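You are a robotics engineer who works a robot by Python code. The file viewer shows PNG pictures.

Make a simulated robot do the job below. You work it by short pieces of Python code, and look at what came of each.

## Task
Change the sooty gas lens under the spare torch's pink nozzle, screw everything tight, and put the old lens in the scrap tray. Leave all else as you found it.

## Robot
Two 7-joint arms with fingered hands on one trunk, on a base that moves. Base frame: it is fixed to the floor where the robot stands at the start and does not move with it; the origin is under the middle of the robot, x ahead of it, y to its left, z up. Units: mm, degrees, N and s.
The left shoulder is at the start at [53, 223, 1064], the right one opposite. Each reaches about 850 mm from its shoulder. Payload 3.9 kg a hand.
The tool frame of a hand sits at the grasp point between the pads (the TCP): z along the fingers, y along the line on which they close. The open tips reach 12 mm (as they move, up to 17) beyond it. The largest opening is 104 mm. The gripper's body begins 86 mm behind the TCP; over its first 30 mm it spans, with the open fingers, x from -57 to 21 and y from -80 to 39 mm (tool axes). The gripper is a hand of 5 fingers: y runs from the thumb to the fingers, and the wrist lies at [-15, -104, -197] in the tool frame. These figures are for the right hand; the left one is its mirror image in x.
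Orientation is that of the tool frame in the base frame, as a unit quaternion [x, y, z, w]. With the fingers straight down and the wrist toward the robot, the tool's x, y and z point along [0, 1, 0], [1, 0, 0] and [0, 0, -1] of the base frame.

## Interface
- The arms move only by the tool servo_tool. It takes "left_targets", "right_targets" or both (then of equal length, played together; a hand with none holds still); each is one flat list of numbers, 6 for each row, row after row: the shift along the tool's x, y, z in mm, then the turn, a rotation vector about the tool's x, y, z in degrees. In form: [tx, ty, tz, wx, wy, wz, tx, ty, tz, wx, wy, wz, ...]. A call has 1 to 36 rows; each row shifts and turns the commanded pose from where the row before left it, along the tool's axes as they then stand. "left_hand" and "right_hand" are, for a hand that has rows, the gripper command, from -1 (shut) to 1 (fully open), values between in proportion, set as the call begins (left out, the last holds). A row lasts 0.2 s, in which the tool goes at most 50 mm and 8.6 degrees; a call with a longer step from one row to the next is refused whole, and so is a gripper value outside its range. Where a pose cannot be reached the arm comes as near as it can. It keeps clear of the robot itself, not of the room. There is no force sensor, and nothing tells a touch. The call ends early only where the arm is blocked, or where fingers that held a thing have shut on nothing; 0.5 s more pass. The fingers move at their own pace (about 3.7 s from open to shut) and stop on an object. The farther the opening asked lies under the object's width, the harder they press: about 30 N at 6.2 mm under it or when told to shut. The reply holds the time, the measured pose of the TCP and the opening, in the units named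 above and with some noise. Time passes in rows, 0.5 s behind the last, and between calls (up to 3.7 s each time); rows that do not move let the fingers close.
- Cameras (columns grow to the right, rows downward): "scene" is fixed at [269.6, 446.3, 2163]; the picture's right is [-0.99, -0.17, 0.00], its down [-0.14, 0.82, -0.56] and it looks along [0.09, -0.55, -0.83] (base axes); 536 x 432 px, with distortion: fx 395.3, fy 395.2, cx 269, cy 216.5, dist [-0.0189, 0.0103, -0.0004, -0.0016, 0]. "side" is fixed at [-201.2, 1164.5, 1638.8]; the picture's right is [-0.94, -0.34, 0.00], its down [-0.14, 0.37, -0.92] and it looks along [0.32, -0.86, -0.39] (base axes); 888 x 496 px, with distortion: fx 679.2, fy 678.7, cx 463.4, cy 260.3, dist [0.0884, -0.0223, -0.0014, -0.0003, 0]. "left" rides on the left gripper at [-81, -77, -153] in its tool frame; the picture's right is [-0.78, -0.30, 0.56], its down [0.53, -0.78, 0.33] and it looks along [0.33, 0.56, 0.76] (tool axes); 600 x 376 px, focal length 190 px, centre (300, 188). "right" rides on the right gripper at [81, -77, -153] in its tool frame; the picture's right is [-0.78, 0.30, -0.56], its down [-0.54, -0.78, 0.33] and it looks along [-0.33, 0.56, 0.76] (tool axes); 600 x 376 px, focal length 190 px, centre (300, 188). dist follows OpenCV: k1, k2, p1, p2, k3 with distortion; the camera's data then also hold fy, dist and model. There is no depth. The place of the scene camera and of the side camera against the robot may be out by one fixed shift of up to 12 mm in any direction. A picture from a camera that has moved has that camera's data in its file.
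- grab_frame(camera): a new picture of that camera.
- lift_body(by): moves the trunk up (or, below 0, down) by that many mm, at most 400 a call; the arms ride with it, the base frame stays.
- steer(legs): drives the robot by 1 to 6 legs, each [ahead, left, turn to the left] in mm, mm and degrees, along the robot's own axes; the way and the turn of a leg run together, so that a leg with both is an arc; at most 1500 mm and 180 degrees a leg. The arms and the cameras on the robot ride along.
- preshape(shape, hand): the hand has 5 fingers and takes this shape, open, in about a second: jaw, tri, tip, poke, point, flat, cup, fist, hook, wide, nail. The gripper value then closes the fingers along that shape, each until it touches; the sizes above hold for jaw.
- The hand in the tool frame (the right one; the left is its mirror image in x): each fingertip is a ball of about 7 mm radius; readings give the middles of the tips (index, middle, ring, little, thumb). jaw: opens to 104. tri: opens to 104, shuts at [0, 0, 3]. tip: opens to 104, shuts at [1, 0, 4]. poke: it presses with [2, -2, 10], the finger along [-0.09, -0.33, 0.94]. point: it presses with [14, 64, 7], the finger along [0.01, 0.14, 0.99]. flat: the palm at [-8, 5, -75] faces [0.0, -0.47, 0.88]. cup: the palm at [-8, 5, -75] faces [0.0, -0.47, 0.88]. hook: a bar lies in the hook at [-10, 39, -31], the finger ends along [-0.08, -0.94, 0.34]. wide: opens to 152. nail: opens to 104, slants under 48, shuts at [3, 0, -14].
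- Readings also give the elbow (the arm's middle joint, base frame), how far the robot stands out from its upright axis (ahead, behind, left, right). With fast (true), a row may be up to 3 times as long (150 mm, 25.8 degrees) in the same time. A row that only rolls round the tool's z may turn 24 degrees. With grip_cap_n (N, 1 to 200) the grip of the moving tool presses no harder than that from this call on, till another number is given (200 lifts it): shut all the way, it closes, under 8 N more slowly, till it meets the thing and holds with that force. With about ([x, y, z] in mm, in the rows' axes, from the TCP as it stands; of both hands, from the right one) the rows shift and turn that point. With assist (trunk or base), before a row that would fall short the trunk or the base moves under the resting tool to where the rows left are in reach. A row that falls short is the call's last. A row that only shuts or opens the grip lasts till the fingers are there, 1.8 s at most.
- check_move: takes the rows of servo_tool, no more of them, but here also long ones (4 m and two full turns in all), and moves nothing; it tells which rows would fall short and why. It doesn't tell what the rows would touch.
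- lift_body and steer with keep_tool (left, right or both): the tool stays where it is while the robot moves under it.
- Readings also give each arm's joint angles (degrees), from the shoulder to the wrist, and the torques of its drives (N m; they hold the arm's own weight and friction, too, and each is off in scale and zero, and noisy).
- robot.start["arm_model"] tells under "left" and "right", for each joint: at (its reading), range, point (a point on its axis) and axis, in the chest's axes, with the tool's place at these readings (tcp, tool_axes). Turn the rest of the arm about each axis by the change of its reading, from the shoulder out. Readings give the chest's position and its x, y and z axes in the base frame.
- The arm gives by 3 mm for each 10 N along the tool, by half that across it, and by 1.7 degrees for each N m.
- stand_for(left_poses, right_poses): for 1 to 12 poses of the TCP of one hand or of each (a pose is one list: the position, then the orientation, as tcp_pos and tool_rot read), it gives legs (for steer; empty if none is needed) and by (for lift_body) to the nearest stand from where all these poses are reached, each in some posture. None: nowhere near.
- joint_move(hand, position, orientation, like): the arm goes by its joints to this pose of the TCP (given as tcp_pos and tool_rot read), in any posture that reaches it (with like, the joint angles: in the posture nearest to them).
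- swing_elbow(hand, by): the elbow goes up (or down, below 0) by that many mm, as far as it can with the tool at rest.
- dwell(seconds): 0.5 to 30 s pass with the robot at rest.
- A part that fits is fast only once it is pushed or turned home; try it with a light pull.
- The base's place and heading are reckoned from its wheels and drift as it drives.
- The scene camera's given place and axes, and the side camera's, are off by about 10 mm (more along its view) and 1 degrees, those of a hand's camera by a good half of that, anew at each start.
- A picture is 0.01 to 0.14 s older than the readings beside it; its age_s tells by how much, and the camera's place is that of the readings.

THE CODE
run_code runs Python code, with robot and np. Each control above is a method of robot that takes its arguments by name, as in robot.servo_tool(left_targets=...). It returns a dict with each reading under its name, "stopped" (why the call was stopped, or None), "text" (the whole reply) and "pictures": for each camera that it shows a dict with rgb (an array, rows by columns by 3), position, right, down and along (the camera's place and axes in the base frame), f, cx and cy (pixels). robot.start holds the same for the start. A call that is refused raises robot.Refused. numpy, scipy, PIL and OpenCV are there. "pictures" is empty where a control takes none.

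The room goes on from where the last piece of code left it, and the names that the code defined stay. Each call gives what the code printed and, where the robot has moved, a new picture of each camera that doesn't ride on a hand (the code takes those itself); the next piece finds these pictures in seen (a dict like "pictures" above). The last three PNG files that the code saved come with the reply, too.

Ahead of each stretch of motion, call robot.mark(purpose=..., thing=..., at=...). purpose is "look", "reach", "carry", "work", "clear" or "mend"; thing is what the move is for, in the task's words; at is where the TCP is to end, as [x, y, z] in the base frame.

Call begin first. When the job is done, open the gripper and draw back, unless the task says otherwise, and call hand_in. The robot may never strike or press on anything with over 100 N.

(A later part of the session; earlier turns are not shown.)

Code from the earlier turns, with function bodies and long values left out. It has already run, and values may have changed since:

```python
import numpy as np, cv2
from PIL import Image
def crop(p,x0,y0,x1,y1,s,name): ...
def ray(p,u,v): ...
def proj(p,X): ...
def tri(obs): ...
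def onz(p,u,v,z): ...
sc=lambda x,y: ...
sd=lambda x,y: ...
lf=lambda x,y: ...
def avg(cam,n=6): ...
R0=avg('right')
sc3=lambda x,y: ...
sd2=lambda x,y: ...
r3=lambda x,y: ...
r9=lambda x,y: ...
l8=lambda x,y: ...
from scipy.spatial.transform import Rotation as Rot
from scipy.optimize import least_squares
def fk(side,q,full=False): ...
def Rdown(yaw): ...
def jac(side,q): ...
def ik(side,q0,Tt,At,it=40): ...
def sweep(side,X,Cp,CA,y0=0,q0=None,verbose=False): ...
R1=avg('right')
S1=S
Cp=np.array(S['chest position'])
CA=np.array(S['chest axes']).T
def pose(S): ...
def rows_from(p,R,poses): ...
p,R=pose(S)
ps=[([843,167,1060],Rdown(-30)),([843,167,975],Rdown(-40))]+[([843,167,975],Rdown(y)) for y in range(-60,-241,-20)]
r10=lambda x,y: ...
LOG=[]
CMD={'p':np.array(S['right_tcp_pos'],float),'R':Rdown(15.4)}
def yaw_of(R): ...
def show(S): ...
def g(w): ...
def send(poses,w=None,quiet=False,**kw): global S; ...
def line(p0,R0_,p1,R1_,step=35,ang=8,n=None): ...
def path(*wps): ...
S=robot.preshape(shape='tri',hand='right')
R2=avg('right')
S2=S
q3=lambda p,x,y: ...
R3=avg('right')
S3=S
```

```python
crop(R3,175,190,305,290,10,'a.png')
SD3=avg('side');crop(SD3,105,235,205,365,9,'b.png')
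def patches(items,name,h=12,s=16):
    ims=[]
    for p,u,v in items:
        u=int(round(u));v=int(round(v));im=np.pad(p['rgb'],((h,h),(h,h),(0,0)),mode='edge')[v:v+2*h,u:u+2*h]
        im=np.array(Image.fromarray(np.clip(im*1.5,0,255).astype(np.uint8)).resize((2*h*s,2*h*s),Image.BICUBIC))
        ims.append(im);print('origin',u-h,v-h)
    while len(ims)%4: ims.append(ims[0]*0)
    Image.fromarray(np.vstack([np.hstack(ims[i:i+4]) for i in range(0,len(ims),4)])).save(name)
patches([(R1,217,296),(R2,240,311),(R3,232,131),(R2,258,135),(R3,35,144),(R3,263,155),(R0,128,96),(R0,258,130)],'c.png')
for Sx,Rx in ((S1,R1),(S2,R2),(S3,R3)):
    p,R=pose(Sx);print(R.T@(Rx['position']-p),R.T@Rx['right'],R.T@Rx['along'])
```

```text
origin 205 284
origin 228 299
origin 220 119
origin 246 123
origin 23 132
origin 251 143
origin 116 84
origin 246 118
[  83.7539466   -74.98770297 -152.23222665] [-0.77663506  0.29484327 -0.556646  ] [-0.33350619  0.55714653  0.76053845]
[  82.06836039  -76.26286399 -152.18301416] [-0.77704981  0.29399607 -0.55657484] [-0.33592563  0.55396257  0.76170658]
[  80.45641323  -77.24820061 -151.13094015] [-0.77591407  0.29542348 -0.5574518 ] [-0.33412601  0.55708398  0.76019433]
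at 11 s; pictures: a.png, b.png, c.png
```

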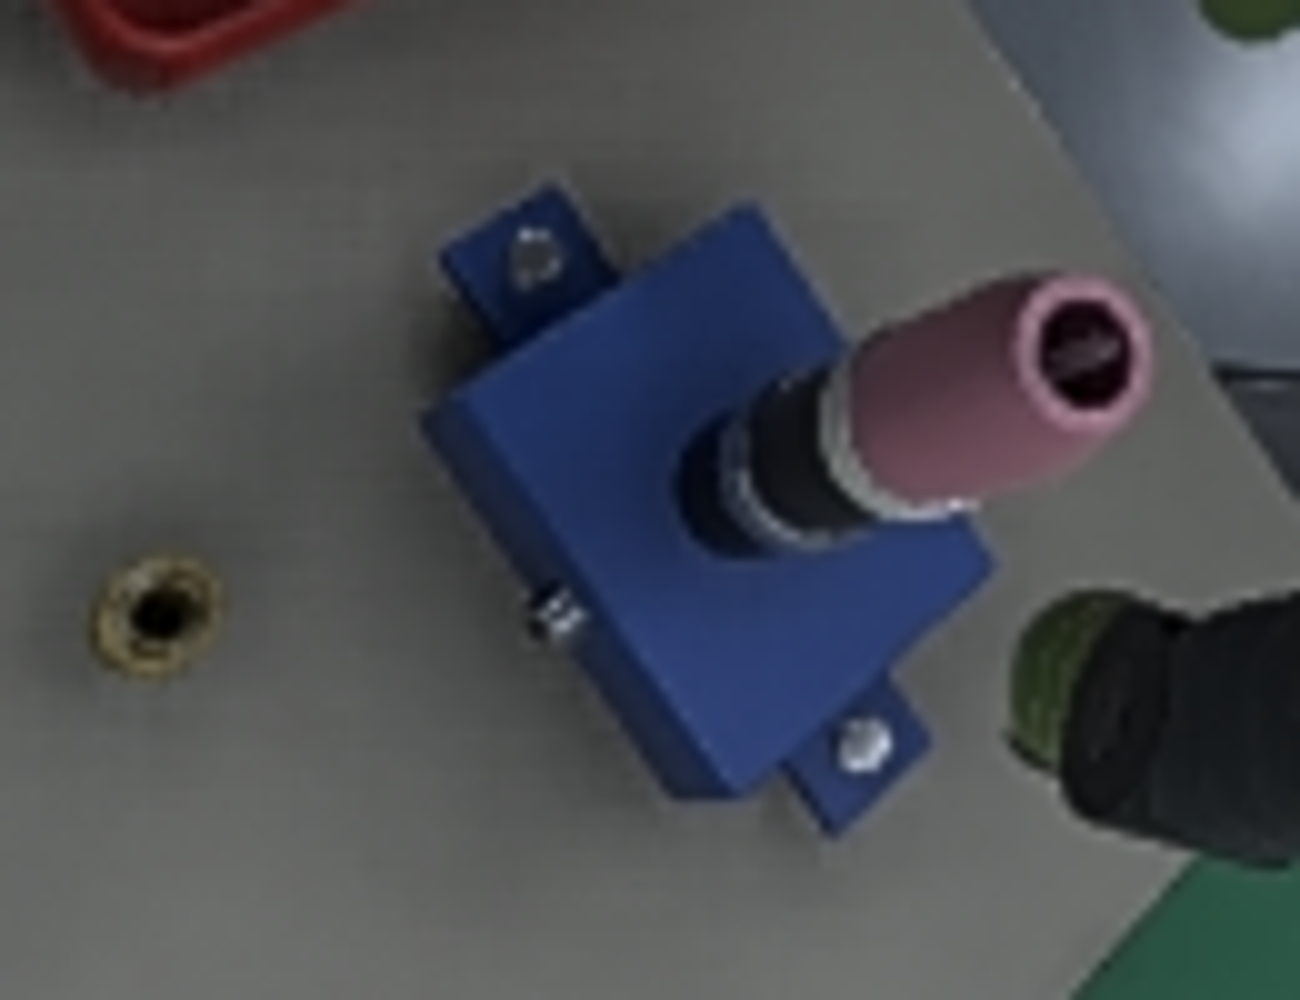

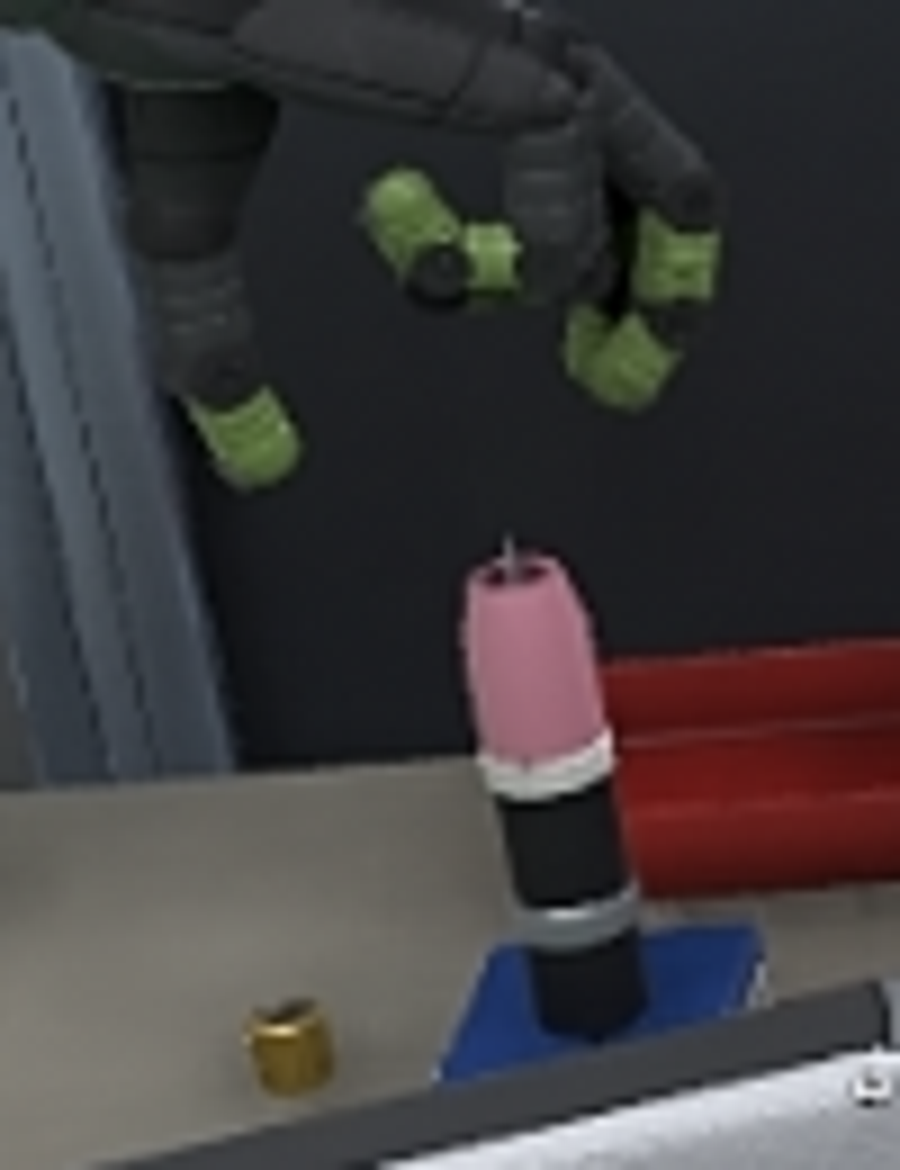

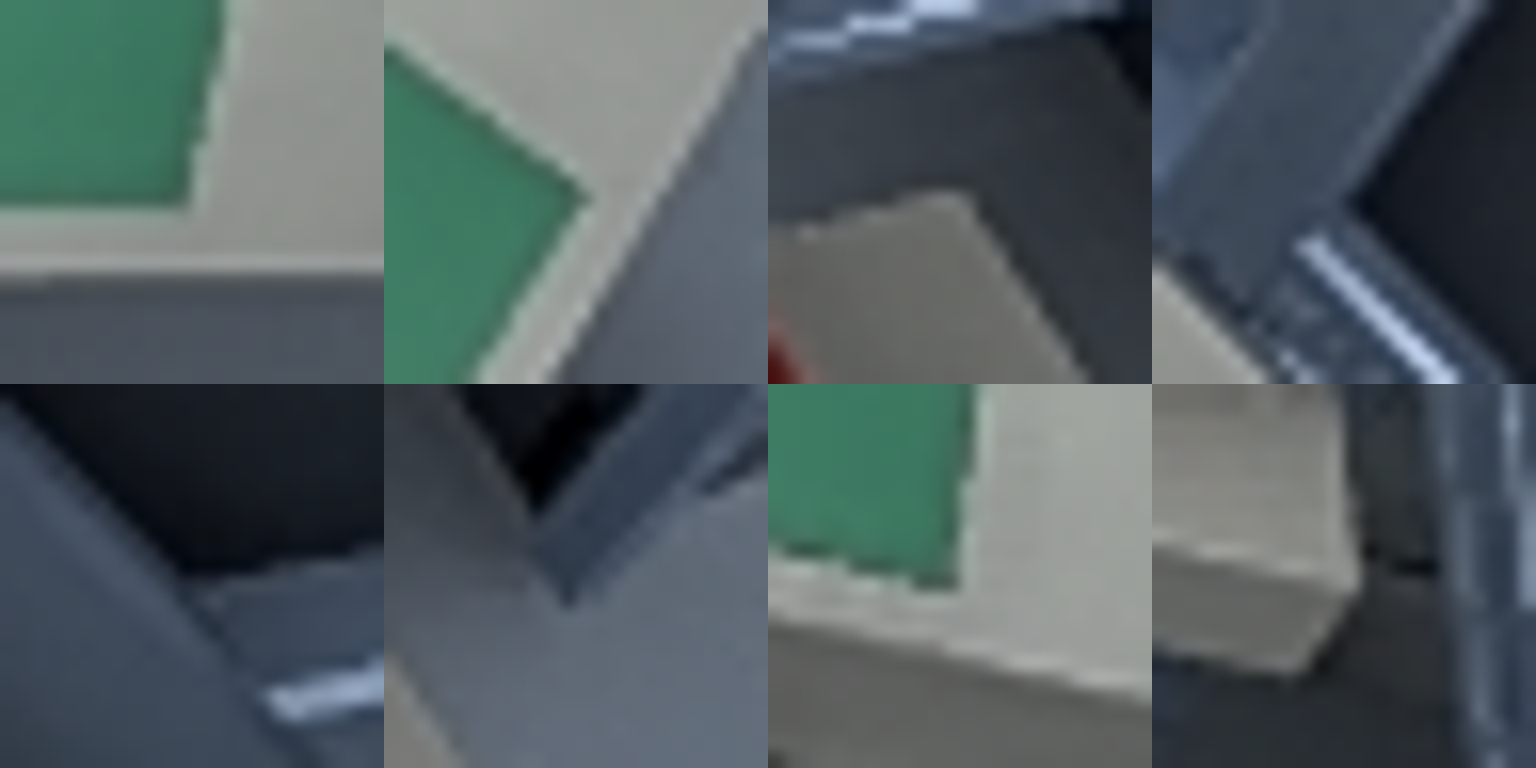

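```python
def camR(p): 
    M=np.array([p['right'],p['down'],p['along']]).T;U,_,V=np.linalg.svd(M);return U@V
for pc,Rc,Rx in ((S1['right_tcp_pos'],Rdown(15.4),R1),([808,215,1140],Rdown(-45),R2),([832,176,1050],Rdown(-120),R3)):
    print((Rc.T@(Rx['position']-pc)).round(2),(Rc.T@camR(Rx)).T.round(4).tolist())
def px(x0,y0,s): return lambda x,y:(x0+x/s-.5,y0+y/s-.5)
a0=px(150,15,9);a1=px(225,215,10);a2=px(205,160,10);a3=px(175,190,10);s3=px(105,235,9);s0=px(125,290,12);s00=px(110,280,8)
VIEWS={'R0':R0,'R1':R1,'R2':R2,'R3':R3,'SD':SD3}
OBS=[('noz','R0',a0(388,148)),('noz','R2',a2(632,608)),('noz','R3',a3(1086,352)),('noz','R1',a1(571,458)),('noz','SD',s3(514,572)),
('lens','R0',a0(461,408)),('lens','R1',a1(498,250)),('lens','R2',a2(224,378)),('lens','R3',a3(164,609)),('lens','SD',s3(285,1014)),
('scrL','R0',a0(122,516)),('scrL','R1',a1(202,462)),('scrL','R2',a2(204,932)),('scrL','R3',a3(866,744)),('scrL','SD',s0(526,962)),
('scrR','R0',a0(514,641)),('scrR','R2',a2(505,556)),('scrR','R3',a3(536,258)),
('bFL','R0',a0(183,394)),('bFL','R1',a1(282,361)),('bFL','R2',a2(160,772)),('bFL','R3',a3(737,798)),('bFL','SD',s0(326,826)),
('bFR','R0',a0(487,500)),('bFR','R2',a2(407,494)),('bFR','R3',a3(446,396)),('bFR','SD',s0(417,604)),
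('bNL','R2',a2(378,957)),('bNL','R3',a3(998,566)),('bNL','SD',s0(702,796)),
('bNR','R3',a3(753,200)),('bNR','SD',s0(773,573)),
('mat','R1',px(205,284,16)(188,208)),('mat','R2',px(228,299,16)(594-384,196)),('mat','R0',px(116,84,16)(957-768,592-384)),('mat','SD',s00(843,828)),
('cor','R3',px(220,119,16)(966-768,186)),('cor','R1',a1(836,858)),('cor','R0',px(246,118,16)(1360-1152,592-384)),('cor','SD',s00(1018,263)),
('door','R2',px(246,123,16)(1348-1152,203)),('door','R3',px(23,132,16)(182,582-384)),('door','R0',(803/3-.5,260/3-.5)),
]
CT=np.array([81.,-77,-153]);
RT=np.mean([Rdown(y).T@camR(Rx) for y,Rx in ((15.4,R1),(-45,R2),(-120,R3))],0);U,_,V=np.linalg.svd(RT);RT=U@V
def mkcam(p,pos,M):
    q=dict(p);q['position']=pos;q['right'],q['down'],q['along']=M.T;return q
def corr(p,x):
    M=camR(p);return mkcam(p,p['position']+M@x[:3],M@Rot.from_rotvec(np.radians(x[3:6])).as_matrix())
def tcp_of(p):
    R=camR(p)@RT.T;return p['position']-R@CT,R
TIPOBS=[('R3','R3',[9.4,37.2,3.4],a2(947,290)),('R3','R3',[0.3,-38.2,2.9],a3(1085,680)),('R3','SD',[0.3,-38.2,2.9],s3(262,452)),('R3','SD',[-8.1,36.4,4.2],s3(625,375))]
def BA():
    names=sorted({o[0] for o in OBS})
    X0=[tri([(VIEWS[v],*uv) for n,v,uv in OBS if n==nm])[0] for nm in names]
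    def cams(x):
        C={k:corr(v,x[:6]) for k,v in VIEWS.items() if k!='SD'};C['SD']=corr(VIEWS['SD'],x[6:12])
        Rz=Rot.from_euler('z',x[14],degrees=True).as_matrix();c=C['R0'];C['R0']=mkcam(c,Rz@c['position']+[x[12],x[13],0],Rz@camR(c))
        return C
    def res(x):
        C=cams(x);X=x[15:].reshape(-1,3);r=[x[:3]/4,x[3:6]/.45,x[6:9]/15,x[9:12]/1,x[12:14]/6,x[14:15]/.5]
        for n,v,uv in OBS: r.append((proj(C[v],X[names.index(n)])[0]-uv)/.3)
        for hv,v,t,uv in TIPOBS:
            p,R=tcp_of(VIEWS[hv]);r.append((proj(C[v],p+R@t)[0]-uv)/(1.5 if v!='SD' else .7))
        return np.concatenate(r)
    s=least_squares(res,np.r_[np.zeros(15),np.ravel(X0)],loss='soft_l1')
    sd_=np.sqrt(np.diag(np.linalg.inv(s.jac.T@s.jac)))
    print('cam',s.x[:15].round(2),sd_[:15].round(2),'rms',np.sqrt(np.mean(s.fun**2)))
    for i,n in enumerate(names):print(n,s.x[15+3*i:18+3*i].round(1),sd_[15+3*i:18+3*i].round(1))
    print(s.fun[-2*len(TIPOBS):].round(1))
    return s.x,dict(zip(names,s.x[15:].reshape(-1,3))),cams(s.x)
XB,PT,CC=BA()
```

```text
[  84.47  -75.06 -151.8 ] [[-0.7744, 0.2939, -0.5603], [-0.5354, -0.7763, 0.3327], [-0.3372, 0.5576, 0.7585]]
[  80.89  -75.66 -154.2 ] [[-0.7743, 0.2943, -0.5602], [-0.5331, -0.7803, 0.327], [-0.3409, 0.5518, 0.7611]]
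[  78.47  -79.48 -153.7 ] [[-0.7774, 0.2937, -0.5563], [-0.5352, -0.7735, 0.3395], [-0.3306, 0.5616, 0.7585]]
cam [  1.5    0.69  -4.08  -0.58   0.34   0.32   5.48  -1.23 -10.06   0.19
   0.06  -0.57  -2.03  -0.28  -0.07] [1.03 0.92 2.   0.14 0.18 0.22 8.7  8.79 8.75 0.28 0.3  0.3  2.56 3.9
 0.25] rms 0.7633713427882354
bFL [826.3 224.1 887.1] [0.5 0.5 1.6]
bFR [869.  157.3 886.7] [0.7 0.6 1.8]
bNL [775.5 193.3 886.3] [0.6 0.5 1.6]
bNR [817.5 125.9 887.2] [0.6 0.7 1.7]
cor [835.5 -56.2 857.9] [1.3 1.5 2.1]
door [1100.4   10.7  811.1] [2.5 1.9 3.1]
lens [906.  185.3 876.6] [0.8 0.8 1.9]
mat [675.9 221.  859.5] [0.9 0.8 1.9]
noz [ 822.2  175.1 1005.1] [0.5 0.5 1.3]
scrL [793.5 219.7 864.4] [0.5 0.6 1.7]
scrR [849.4 130.8 865.4] [0.7 0.7 2. ]
[-0.1 -1.   0.1 -0.3 -0.2 -0.6 -0.3  0.6]
at 11 s; pictures: none, as the robot has not moved
```

```python
CMDS={'R1':(np.array(S1['right_tcp_pos']),Rdown(15.4),S1),'R2':(np.array([808,215,1140.]),Rdown(-45),S2),'R3':(np.array([832,176,1050.]),Rdown(-120),S3)}
def handcam(p,R,x):
    M=R@RT;return mkcam(R3,p+R@CT+M@x[:3],M@Rot.from_rotvec(np.radians(x[3:6])).as_matrix())
def rv(A,B): return np.degrees(Rot.from_matrix(A@B.T).as_rotvec())
GRIPOBS=[]
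def BA2(verbose=True):
    names=sorted({o[0] for o in OBS});hv=list(CMDS);n0=18+6*len(hv)
    X0=[tri([(VIEWS[v],*uv) for n,v,uv in OBS if n==nm])[0] for nm in names]
    def cams(x):
        C={'R0':corr(R0,x[:6]),'SD':corr(VIEWS['SD'],x[6:12])};T={}
        Rz=Rot.from_euler('z',x[14],degrees=True).as_matrix();c=C['R0'];C['R0']=mkcam(c,Rz@c['position']+[x[12],x[13],0],Rz@camR(c))
        for i,k in enumerate(hv):
            d=x[18+6*i:24+6*i];T[k]=(CMDS[k][0]+d[:3],Rot.from_rotvec(np.radians(d[3:])).as_matrix()@CMDS[k][1])
            C[k]=handcam(*T[k],x);C[k]['rgb']=VIEWS[k]['rgb']
        return C,T
    def res(x):
        C,T=cams(x);X=x[n0:].reshape(-1,3);r=[x[:3]/4,x[3:6]/.45,x[6:9]/15,x[9:12]/1,x[12:14]/6,x[14:15]/.5]
        for k in hv:
            p,R=T[k];pc,Rc,Sk=CMDS[k];pm,Rm=pose(Sk);pk,Rk=tcp_of(VIEWS[k])
            r+=[(p-pc-x[15:18])/1.,rv(R,Rc)/.25,(p-pm)/1.,rv(R,Rm)/.15,(p-pk)/1.,rv(R,Rk)/.15]
        for k,t in GRIPOBS:
            p,R=T[k];r.append(((p+R@t)[:2]-X[names.index('noz')][:2])/.5)
        for n,v,uv in OBS: r.append((proj(C[v],X[names.index(n)])[0]-uv)/(.25 if v!='R0' else .6))
        for h,v,t,uv in TIPOBS:
            p,R=T[h];r.append((proj(C[v],p+R@t)[0]-uv)/(1.5 if v!='SD' else .7))
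        return np.concatenate(r)
    s=least_squares(res,np.r_[np.zeros(n0),np.ravel(X0)],loss='soft_l1',x_scale='jac')
    sd_=np.sqrt(np.diag(np.linalg.inv(s.jac.T@s.jac)));C,T=cams(s.x);PT=dict(zip(names,s.x[n0:].reshape(-1,3)))
    print('cam',s.x[:6].round(2),sd_[:6].round(2),'off',s.x[15:18].round(1),'rms',np.sqrt(np.mean(s.fun**2)))
    for i,n in enumerate(names):print(n,PT[n].round(1),sd_[n0+3*i:n0+3+3*i].round(1))
    for i,k in enumerate(hv):print(k,s.x[18+6*i:24+6*i].round(2),'noz in cmd coords',(PT['noz']-T[k][0]+CMDS[k][0]).round(1))
    return s.x,PT,C,T
XB,PT,CC,TT=BA2()
def overlay(c,circles,box,s,name,pts=(),gain=1):
    x0,y0,x1,y1=box
    im=np.array(Image.fromarray(np.clip(c['rgb'][y0:y1,x0:x1]*gain,0,255).astype(np.uint8)).resize(((x1-x0)*s,(y1-y0)*s),Image.BICUBIC))
    a=np.linspace(0,2*np.pi,40)
    for X,r_ in circles:
        uv=(proj(c,np.array(X)+r_*np.c_[np.cos(a),np.sin(a),0*a])+.5-[x0,y0])*s
        for u,v in uv: cv2.circle(im,(int(u),int(v)),1,(0,255,255),-1)
    for X in pts:
        u,v=(proj(c,X)[0]+.5-[x0,y0])*s;cv2.drawMarker(im,(int(u),int(v)),(255,255,0),cv2.MARKER_CROSS,10,1)
    Image.fromarray(im).save(name)
ax=PT['noz'][:2];zt=PT['noz'][2]
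cs=[([*ax,zt],10),([*ax,zt-16],13),([*ax,zt-43],13),(PT['lens'],8.5),(PT['lens']-[0,0,17],8.5)]
overlay(CC['SD'],cs,(125,285,195,365),12,'a.png',pts=[[*ax,zt+9]]);overlay(CC['R3'],cs,(175,200,305,275),11,'b.png',pts=[[*ax,zt+9]])
```

```text
cam [ 2.24  2.26 -1.76 -0.33  0.1   0.23] [1.06 1.18 1.99 0.19 0.19 0.26] off [-0.3  0.9  0.9] rms 0.6738484623988379
bFL [826.2 223.6 888.4] [0.8 0.8 1.9]
bFR [868.8 157.4 887.8] [1.  1.  2.1]
bNL [776.  192.6 887.4] [0.8 0.8 1.9]
bNR [817.7 125.8 888.3] [0.9 1.  2. ]
cor [836.4 -55.4 859.1] [1.7 1.8 2.6]
door [1099.3   12.8  813. ] [3.  2.6 4.3]
lens [905.5 185.1 877.5] [1.  1.1 2.2]
mat [676.4 220.  861.1] [1.1 1.1 2.1]
noz [ 822.3  175.  1006. ] [0.8 0.8 1.5]
scrL [793.6 218.8 865.3] [0.8 0.9 2. ]
scrR [849.9 131.2 868. ] [1.  1.1 2.8]
R1 [ 0.31  1.06 -0.14 -0.12 -0.09 -0.03] noz in cmd coords [ 822.   173.9 1006.2]
R2 [-0.91 -0.89  1.32 -0.03  0.31 -0.15] noz in cmd coords [ 823.2  175.8 1004.7]
R3 [-0.37  1.79  1.16 -0.33 -0.08  0.17] noz in cmd coords [ 822.7  173.2 1004.9]
at 11 s; pictures: a.png, b.png
```

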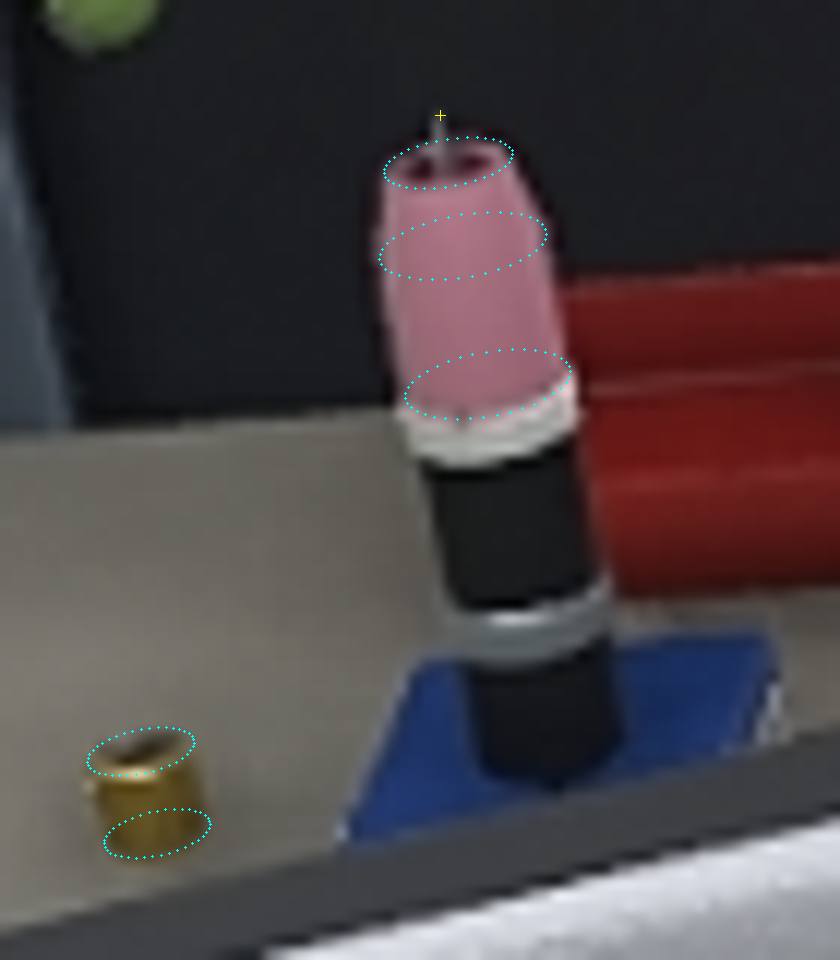

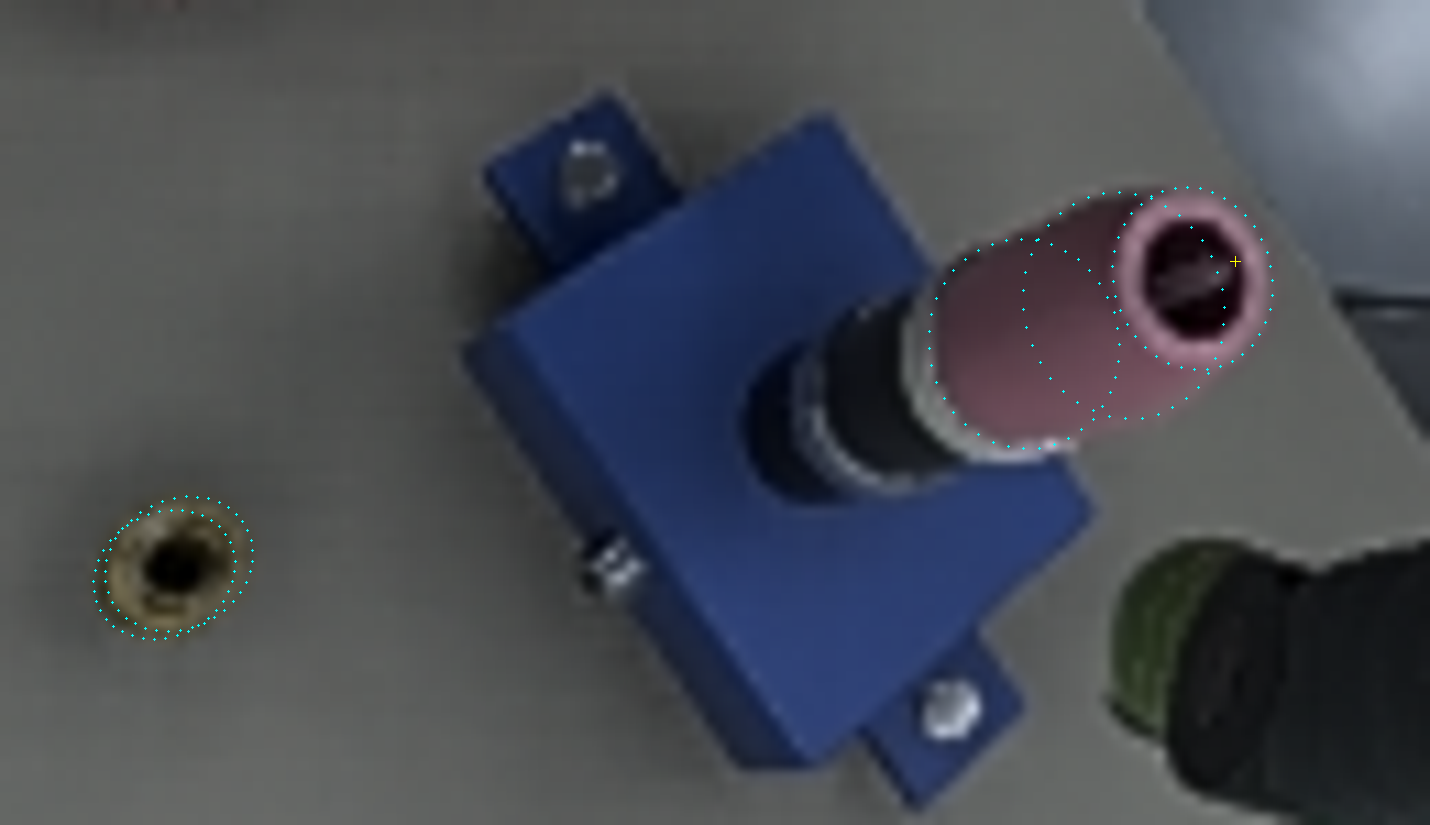

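```python
AX=np.array([822.6,173.8]);GC=np.array([.4,.3,0])
def on(z,yaw,ax=None,gc=None):
    R=Rdown(yaw);return (np.array([*(AX if ax is None else ax),z])-R@(GC if gc is None else gc),R)
robot.mark(purpose='reach',thing='pink nozzle',at=[822.6,173.8,981])
send([on(1030,-120),on(1010,-120),on(992,-120),on(981,-120)],w=42)
R4=avg('right');S4=S;C4=dict(CMD);SD4=avg('side')
c=handcam(CMD['p']+XB[15:18],CMD['R'],XB);c['rgb']=R4['rgb']
overlay(c,cs,(160,160,350,290),8,'a.png',pts=[PT[k] for k in ('bFL','bFR','bNR','scrL','scrR')]);crop(SD4,120,260,205,350,11,'b.png')
```

```text
t 12.5 stop None p [820.8 173.5 982.8] yaw -119.9 err [-1.6 -0.8  1.8] [-0.36 -0.02  0.09] w 41.9
   tips [[9.1, 28.3, 3.8], [-8.5, 28.4, 3.7], [-24.7, -7.4, -55.1], [-36.3, -8.4, -62.3], [-0.2, -28.4, 2.7]]
   q [103.1, 24.1, -124.4, 63.7, -74.0, 106.2, -12.6] tau [17.62, -0.76, 4.59, -3.04, -0.21, 0.8, -0.14] elb [648.1, 70.8, 1277.9] chest [230.8, 313.4, 1222.0]
at 13 s; pictures: scene, side, a.png, b.png
```

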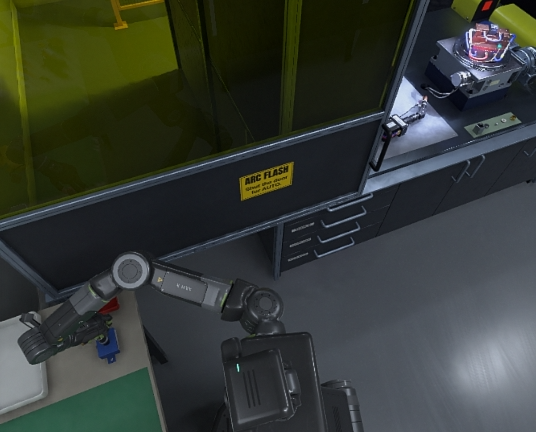

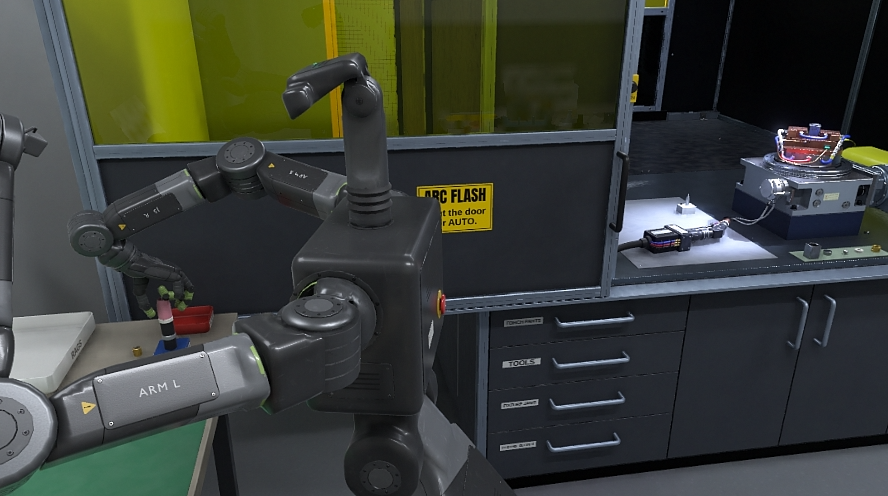

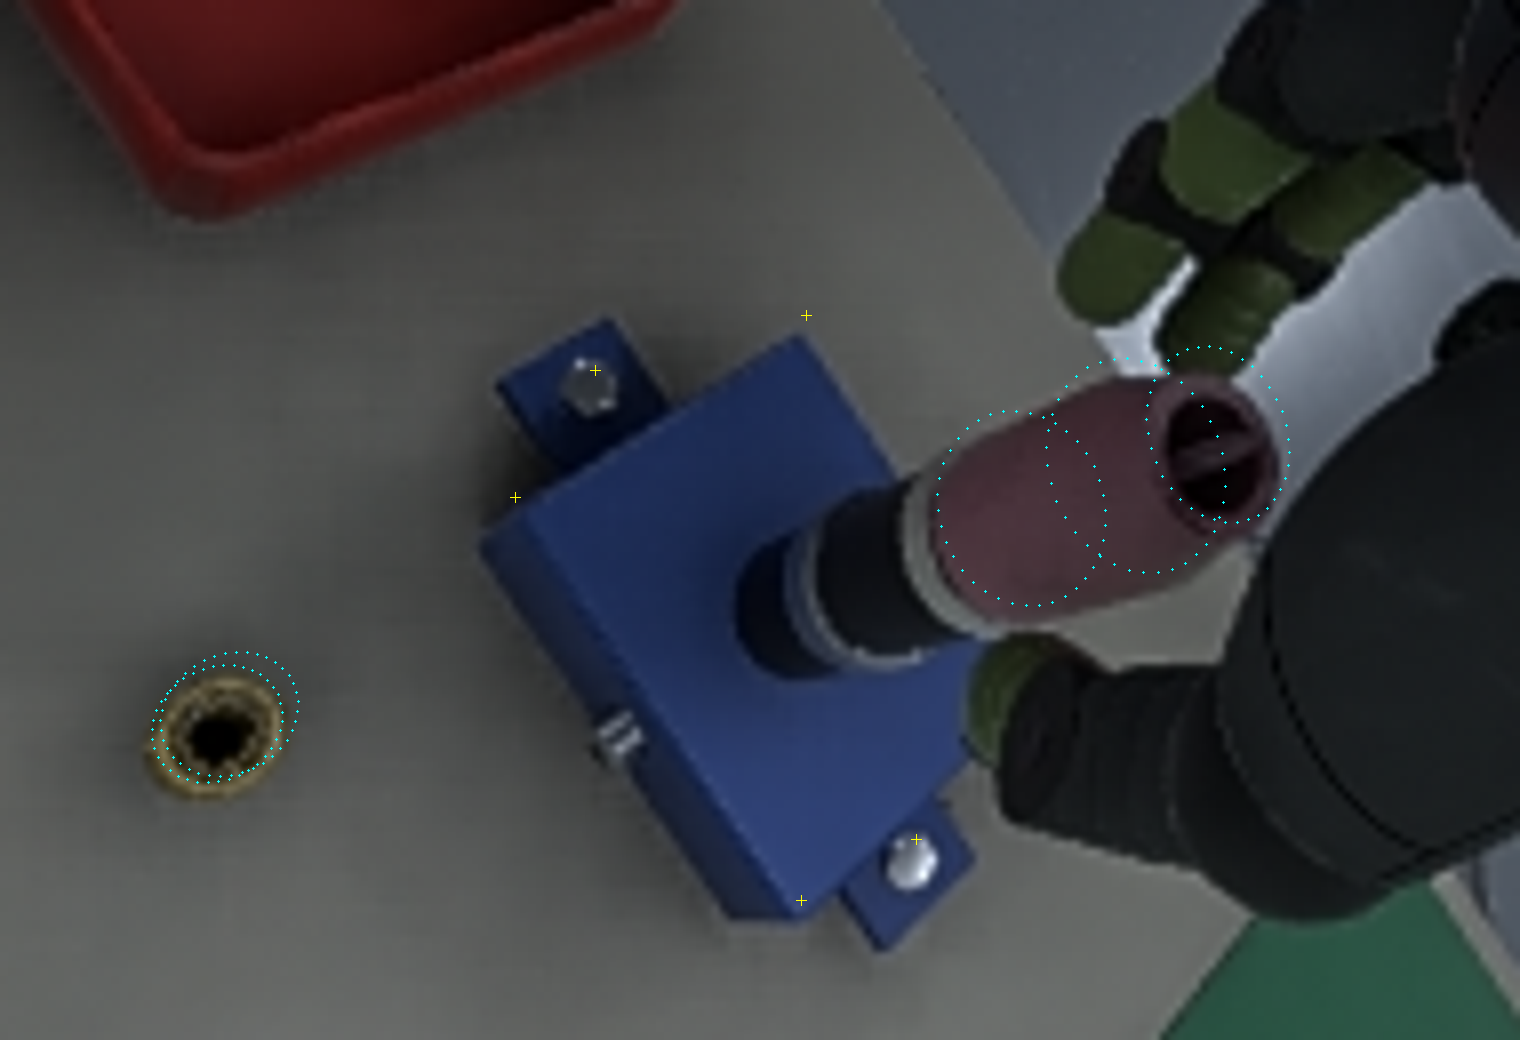

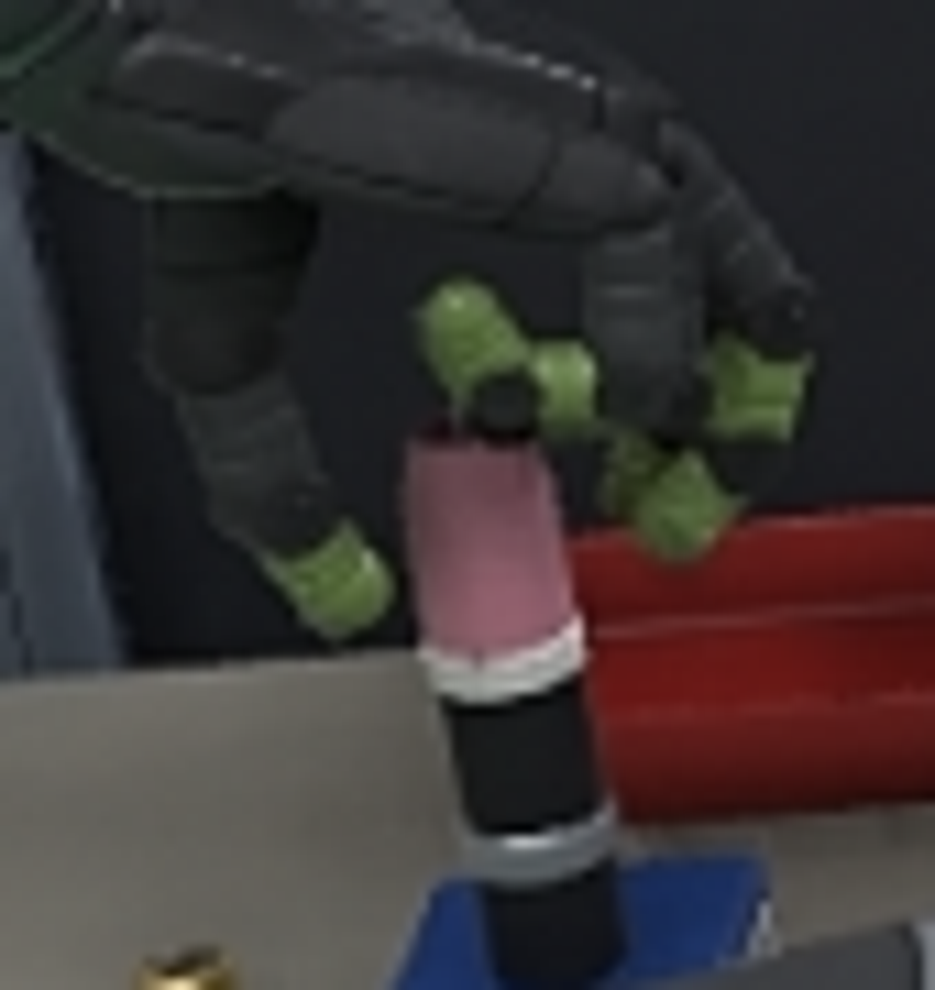

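```python
a4=px(160,160,8);s4=px(120,260,11)
VIEWS['R4']=R4;CMDS['R4']=(C4['p'],C4['R'],S4)
OBS+=[('noz','R4',a4(1216,456)),('lens','R4',a4(222,730)),('scrL','R4',a4(912,861)),('scrR','R4',a4(589,385)),('bFL','R4',a4(797,924)),('bFR','R4',a4(514,517)),('bNR','R4',a4(802,331))]
TIPOBS+=[('R4','R4',[9.1,28.3,3.8],a4(1105,275)),('R4','SD',[-.2,-28.4,2.7],s4(344,592)),('R4','SD',[-8.5,28.4,3.7],s4(675,517))]
XB,PT,CC,TT=BA2()
p,R=TT['R4'];print('axis in tool',R.T@(np.r_[PT['noz'][:2],978]-p))
tips=[p+R@np.array(t) for t in S['right_fingertips']]
overlay(CC['R4'],cs,(250,160,350,280),10,'a.png',pts=tips,gain=1.8)
c=dict(CC['SD']);c['rgb']=SD4['rgb'];overlay(c,cs,(120,260,205,350),11,'b.png',pts=tips)
```

```text
cam [ 1.86  2.16 -1.46 -0.27  0.08  0.18] [0.95 0.97 1.58 0.18 0.18 0.25] off [-0.6  0.   1.2] rms 0.6805159473703672
bFL [826.5 223.9 888.7] [0.7 0.7 1.4]
bFR [868.8 157.9 888.3] [0.8 0.8 1.5]
bNL [776.5 192.7 887.5] [0.8 0.7 1.4]
bNR [818.3 125.9 888.3] [0.8 0.8 1.5]
cor [837.  -55.2 859.1] [1.5 1.6 2. ]
door [1099.7   13.3  813.2] [2.6 2.4 3.8]
lens [905.9 185.  877.4] [0.9 0.9 1.6]
mat [676.9 220.  861.2] [0.9 1.  1.7]
noz [ 822.7  175.2 1006.1] [0.7 0.7 1.1]
scrL [794.1 219.2 865.5] [0.7 0.7 1.4]
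scrR [850.5 131.1 867.7] [0.9 0.9 2.1]
R1 [ 0.33  0.57 -0.07 -0.12 -0.1  -0.04] noz in cmd coords [ 822.3  174.6 1006.2]
R2 [-1.02 -0.9   1.43 -0.02  0.31 -0.17] noz in cmd coords [ 823.7  176.1 1004.7]
R3 [-0.29  2.31  1.35 -0.31 -0.11  0.16] noz in cmd coords [ 823.   172.9 1004.7]
R4 [-1.1  -1.08  1.5  -0.23 -0.05  0.17] noz in cmd coords [ 823.8  176.3 1004.6]
axis in tool [ 0.17650827 -2.45068899  4.49731465]
at 13 s; pictures: a.png, b.png
```

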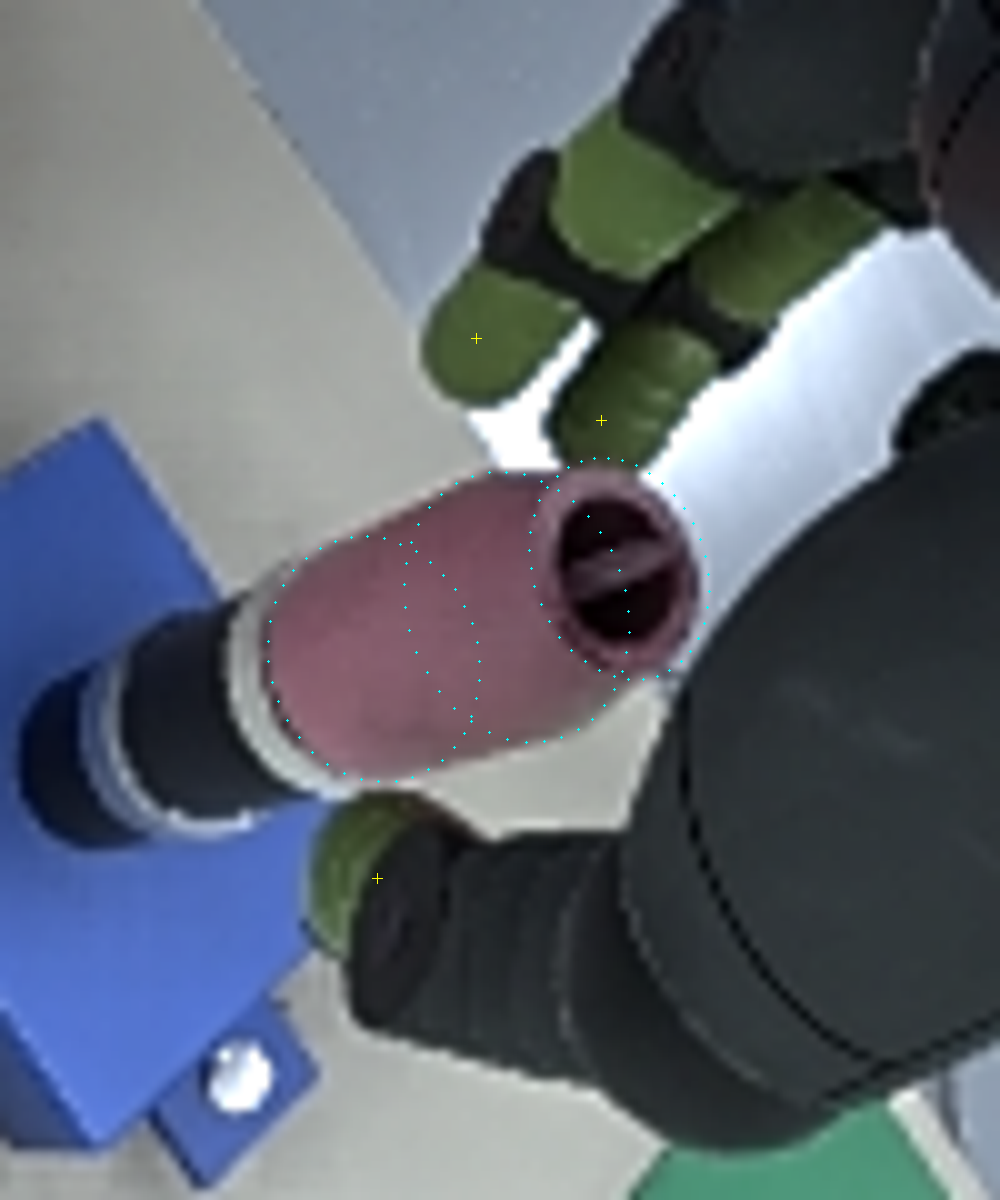

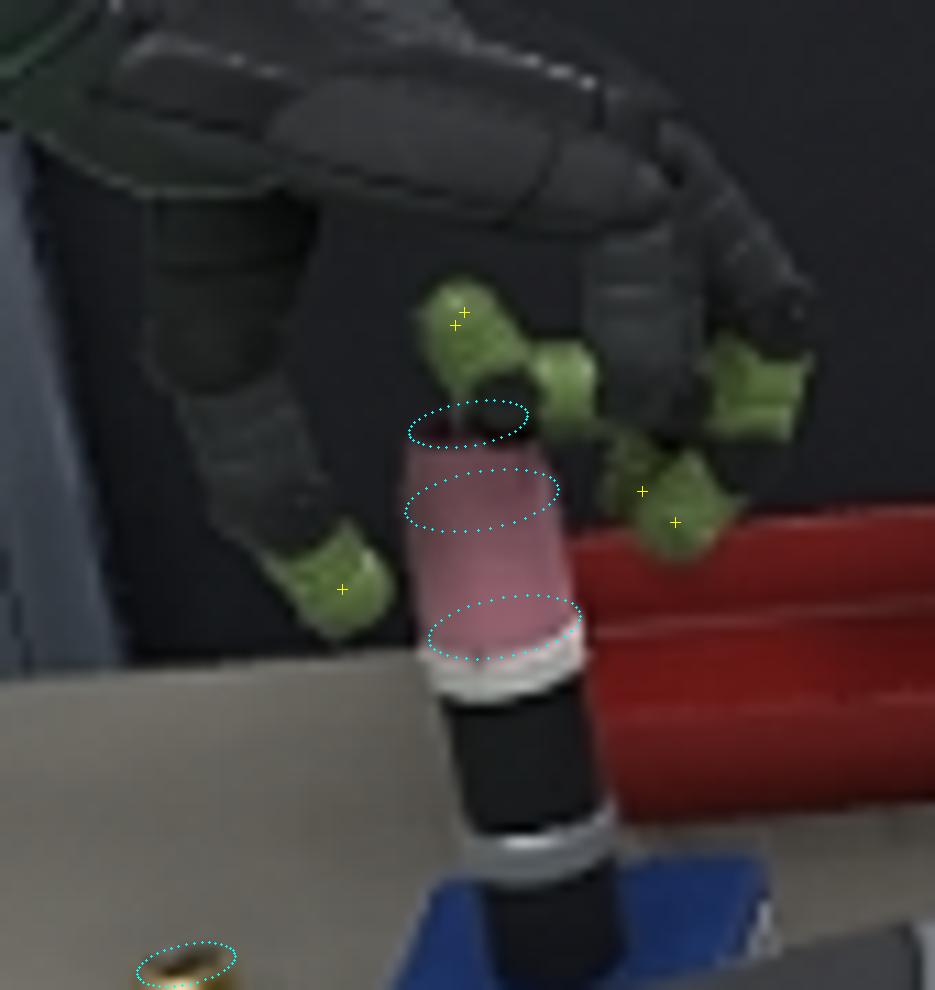

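```python
AX=np.array([823.4,175.5]);GC=np.array([0,0,0.])
send([on(981,-120)]*2,w=0,grip_cap_n=30)
def circ(S):
    t=np.array(S['right_fingertips'])[[0,1,4],:2]
    A=2*(t[1:]-t[0]);b=(t[1:]**2).sum(1)-(t[0]**2).sum();c=np.linalg.solve(A,b);return c.round(1),np.linalg.norm(t[0]-c).round(1)
print(circ(S))
SN={}
def snap(k,gain=1.6,box=(215,165,345,285),sbox=(120,265,205,360)):
    h=avg('right');s=avg('side');SN[k]=dict(h=h,s=s,S=S,C=dict(CMD))
    x0,y0,x1,y1=box
    a=Image.fromarray(np.clip(h['rgb'][y0:y1,x0:x1]*gain,0,255).astype(np.uint8));a=a.resize((a.width*840//a.height,840),Image.BICUBIC)
    x0,y0,x1,y1=sbox
    b=Image.fromarray(np.clip(s['rgb'][y0:y1,x0:x1]*1.3,0,255).astype(np.uint8));b=b.resize((b.width*840//b.height,840),Image.BICUBIC)
    Image.fromarray(np.hstack([np.array(a),np.array(b)])).save(k+'.png')
snap('n_grip')
```

```text
t 13.4 stop None p [819.9 173.5 984.4] yaw -119.9 err [-3.5 -2.   3.4] [-0.36 -0.02  0.09] w 25.9
   tips [[8.9, 17.3, 4.1], [-9.1, 18.3, 4.0], [-24.7, -7.4, -55.1], [-36.3, -8.4, -62.3], [0.0, -21.5, 3.1]]
   q [103.0, 23.8, -124.3, 63.2, -73.9, 106.3, -12.8] tau [17.03, -1.41, 4.56, -2.79, -0.12, 0.86, -0.16] elb [649.1, 73.6, 1277.9] chest [230.9, 313.5, 1222.0]
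(array([-1.1, -0.8]), np.float64(20.7))
at 13 s; pictures: scene, side, n_grip.png
```

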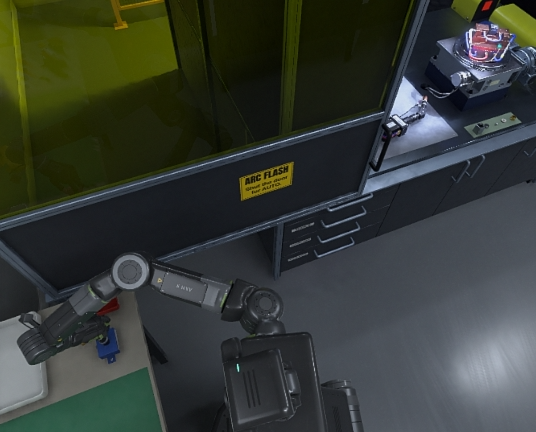

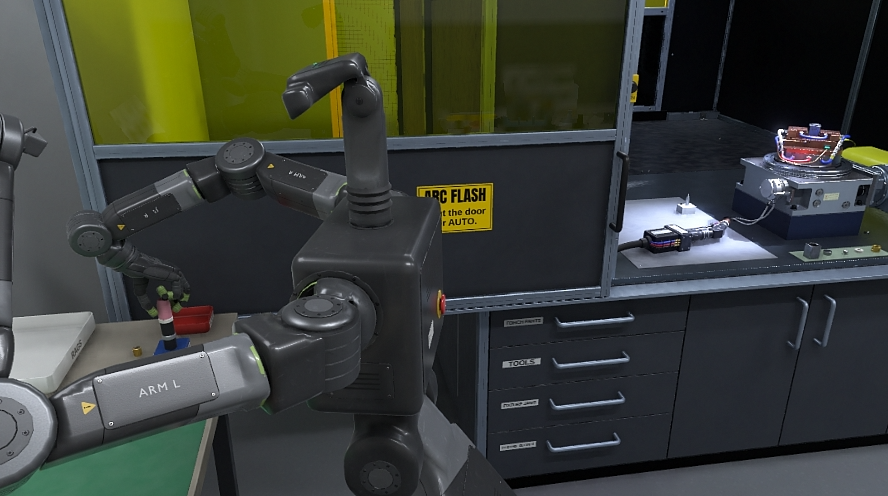

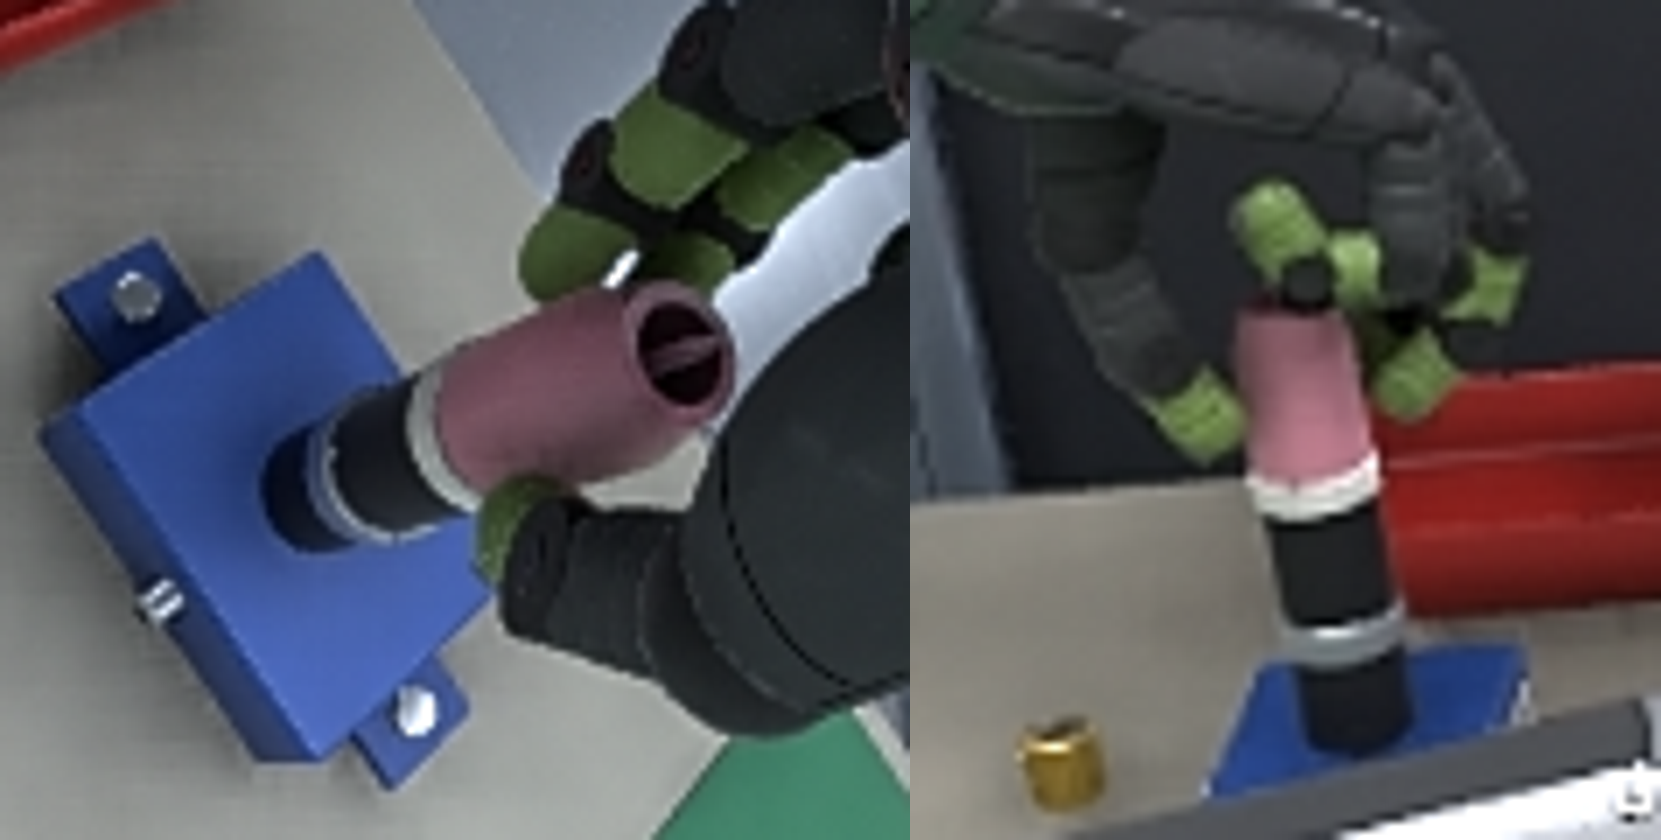

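```python
def fkw(S):
    T,A=fk('right',S['right_joint angles']);C=np.array(S['chest axes']).T;return (np.array(S['chest position'])+C@T).round(1)
for Sx,Rx in ((S2,R2),(S3,R3),(S4,R4),(S,SN['n_grip']['h'])): print(Sx['right_tcp_pos'],tcp_of(Rx)[0].round(1),fkw(Sx))
def roll(y0,y1,z,step=13,ease=True):
    n=int(np.ceil(abs(y1-y0)/step))
    d=np.array([.5]+[1]*(n-1)+[.5]) if ease else np.ones(n)
    return [on(z,y) for y in y0+(y1-y0)*np.cumsum(d)/d.sum()]
robot.mark(purpose='work',thing='pink nozzle',at=[823.4,175.5,981])
send(roll(-120,35,981));print(circ(S),fkw(S))
snap('n_s1');print(tcp_of(SN['n_s1']['h'])[0].round(1))
```

```text
[806.6, 213.4, 1142.3] [ 807.5  214.2 1141.1] [ 805.5  213.4 1144. ]
[831.5, 177.8, 1052.7] [ 831.5  178.1 1050.6] [ 829.6  176.6 1053. ]
[820.8, 173.5, 982.8] [821.8 173.6 982.7] [818.9 171.7 983.7]
[819.9, 173.5, 984.4] [822.8 175.  982.4] [819.8 173.6 984.1]
t 16.6 stop None p [824.2 175.9 982.7] yaw 34.8 err [0.8 0.4 1.7] [-0.26 -0.25 -0.18] w 15.6
   tips [[5.4, 15.3, 3.8], [-9.4, 13.3, 3.2], [-24.8, -5.1, -65.4], [-37.2, -4.8, -71.1], [-0.1, -18.5, 2.3]]
   q [109.3, 62.1, -121.8, 104.2, -103.9, 39.3, -149.8] tau [11.68, -3.51, 6.83, 0.06, 0.26, -0.56, -0.09] elb [558.1, -121.4, 1269.2] chest [231.7, 312.4, 1223.1]
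(array([ 0.1, -1.2]), np.float64(17.3)) [822.6 174.2 984. ]
[822.6 175.7 982.5]
at 17 s; pictures: scene, side, n_s1.png
```

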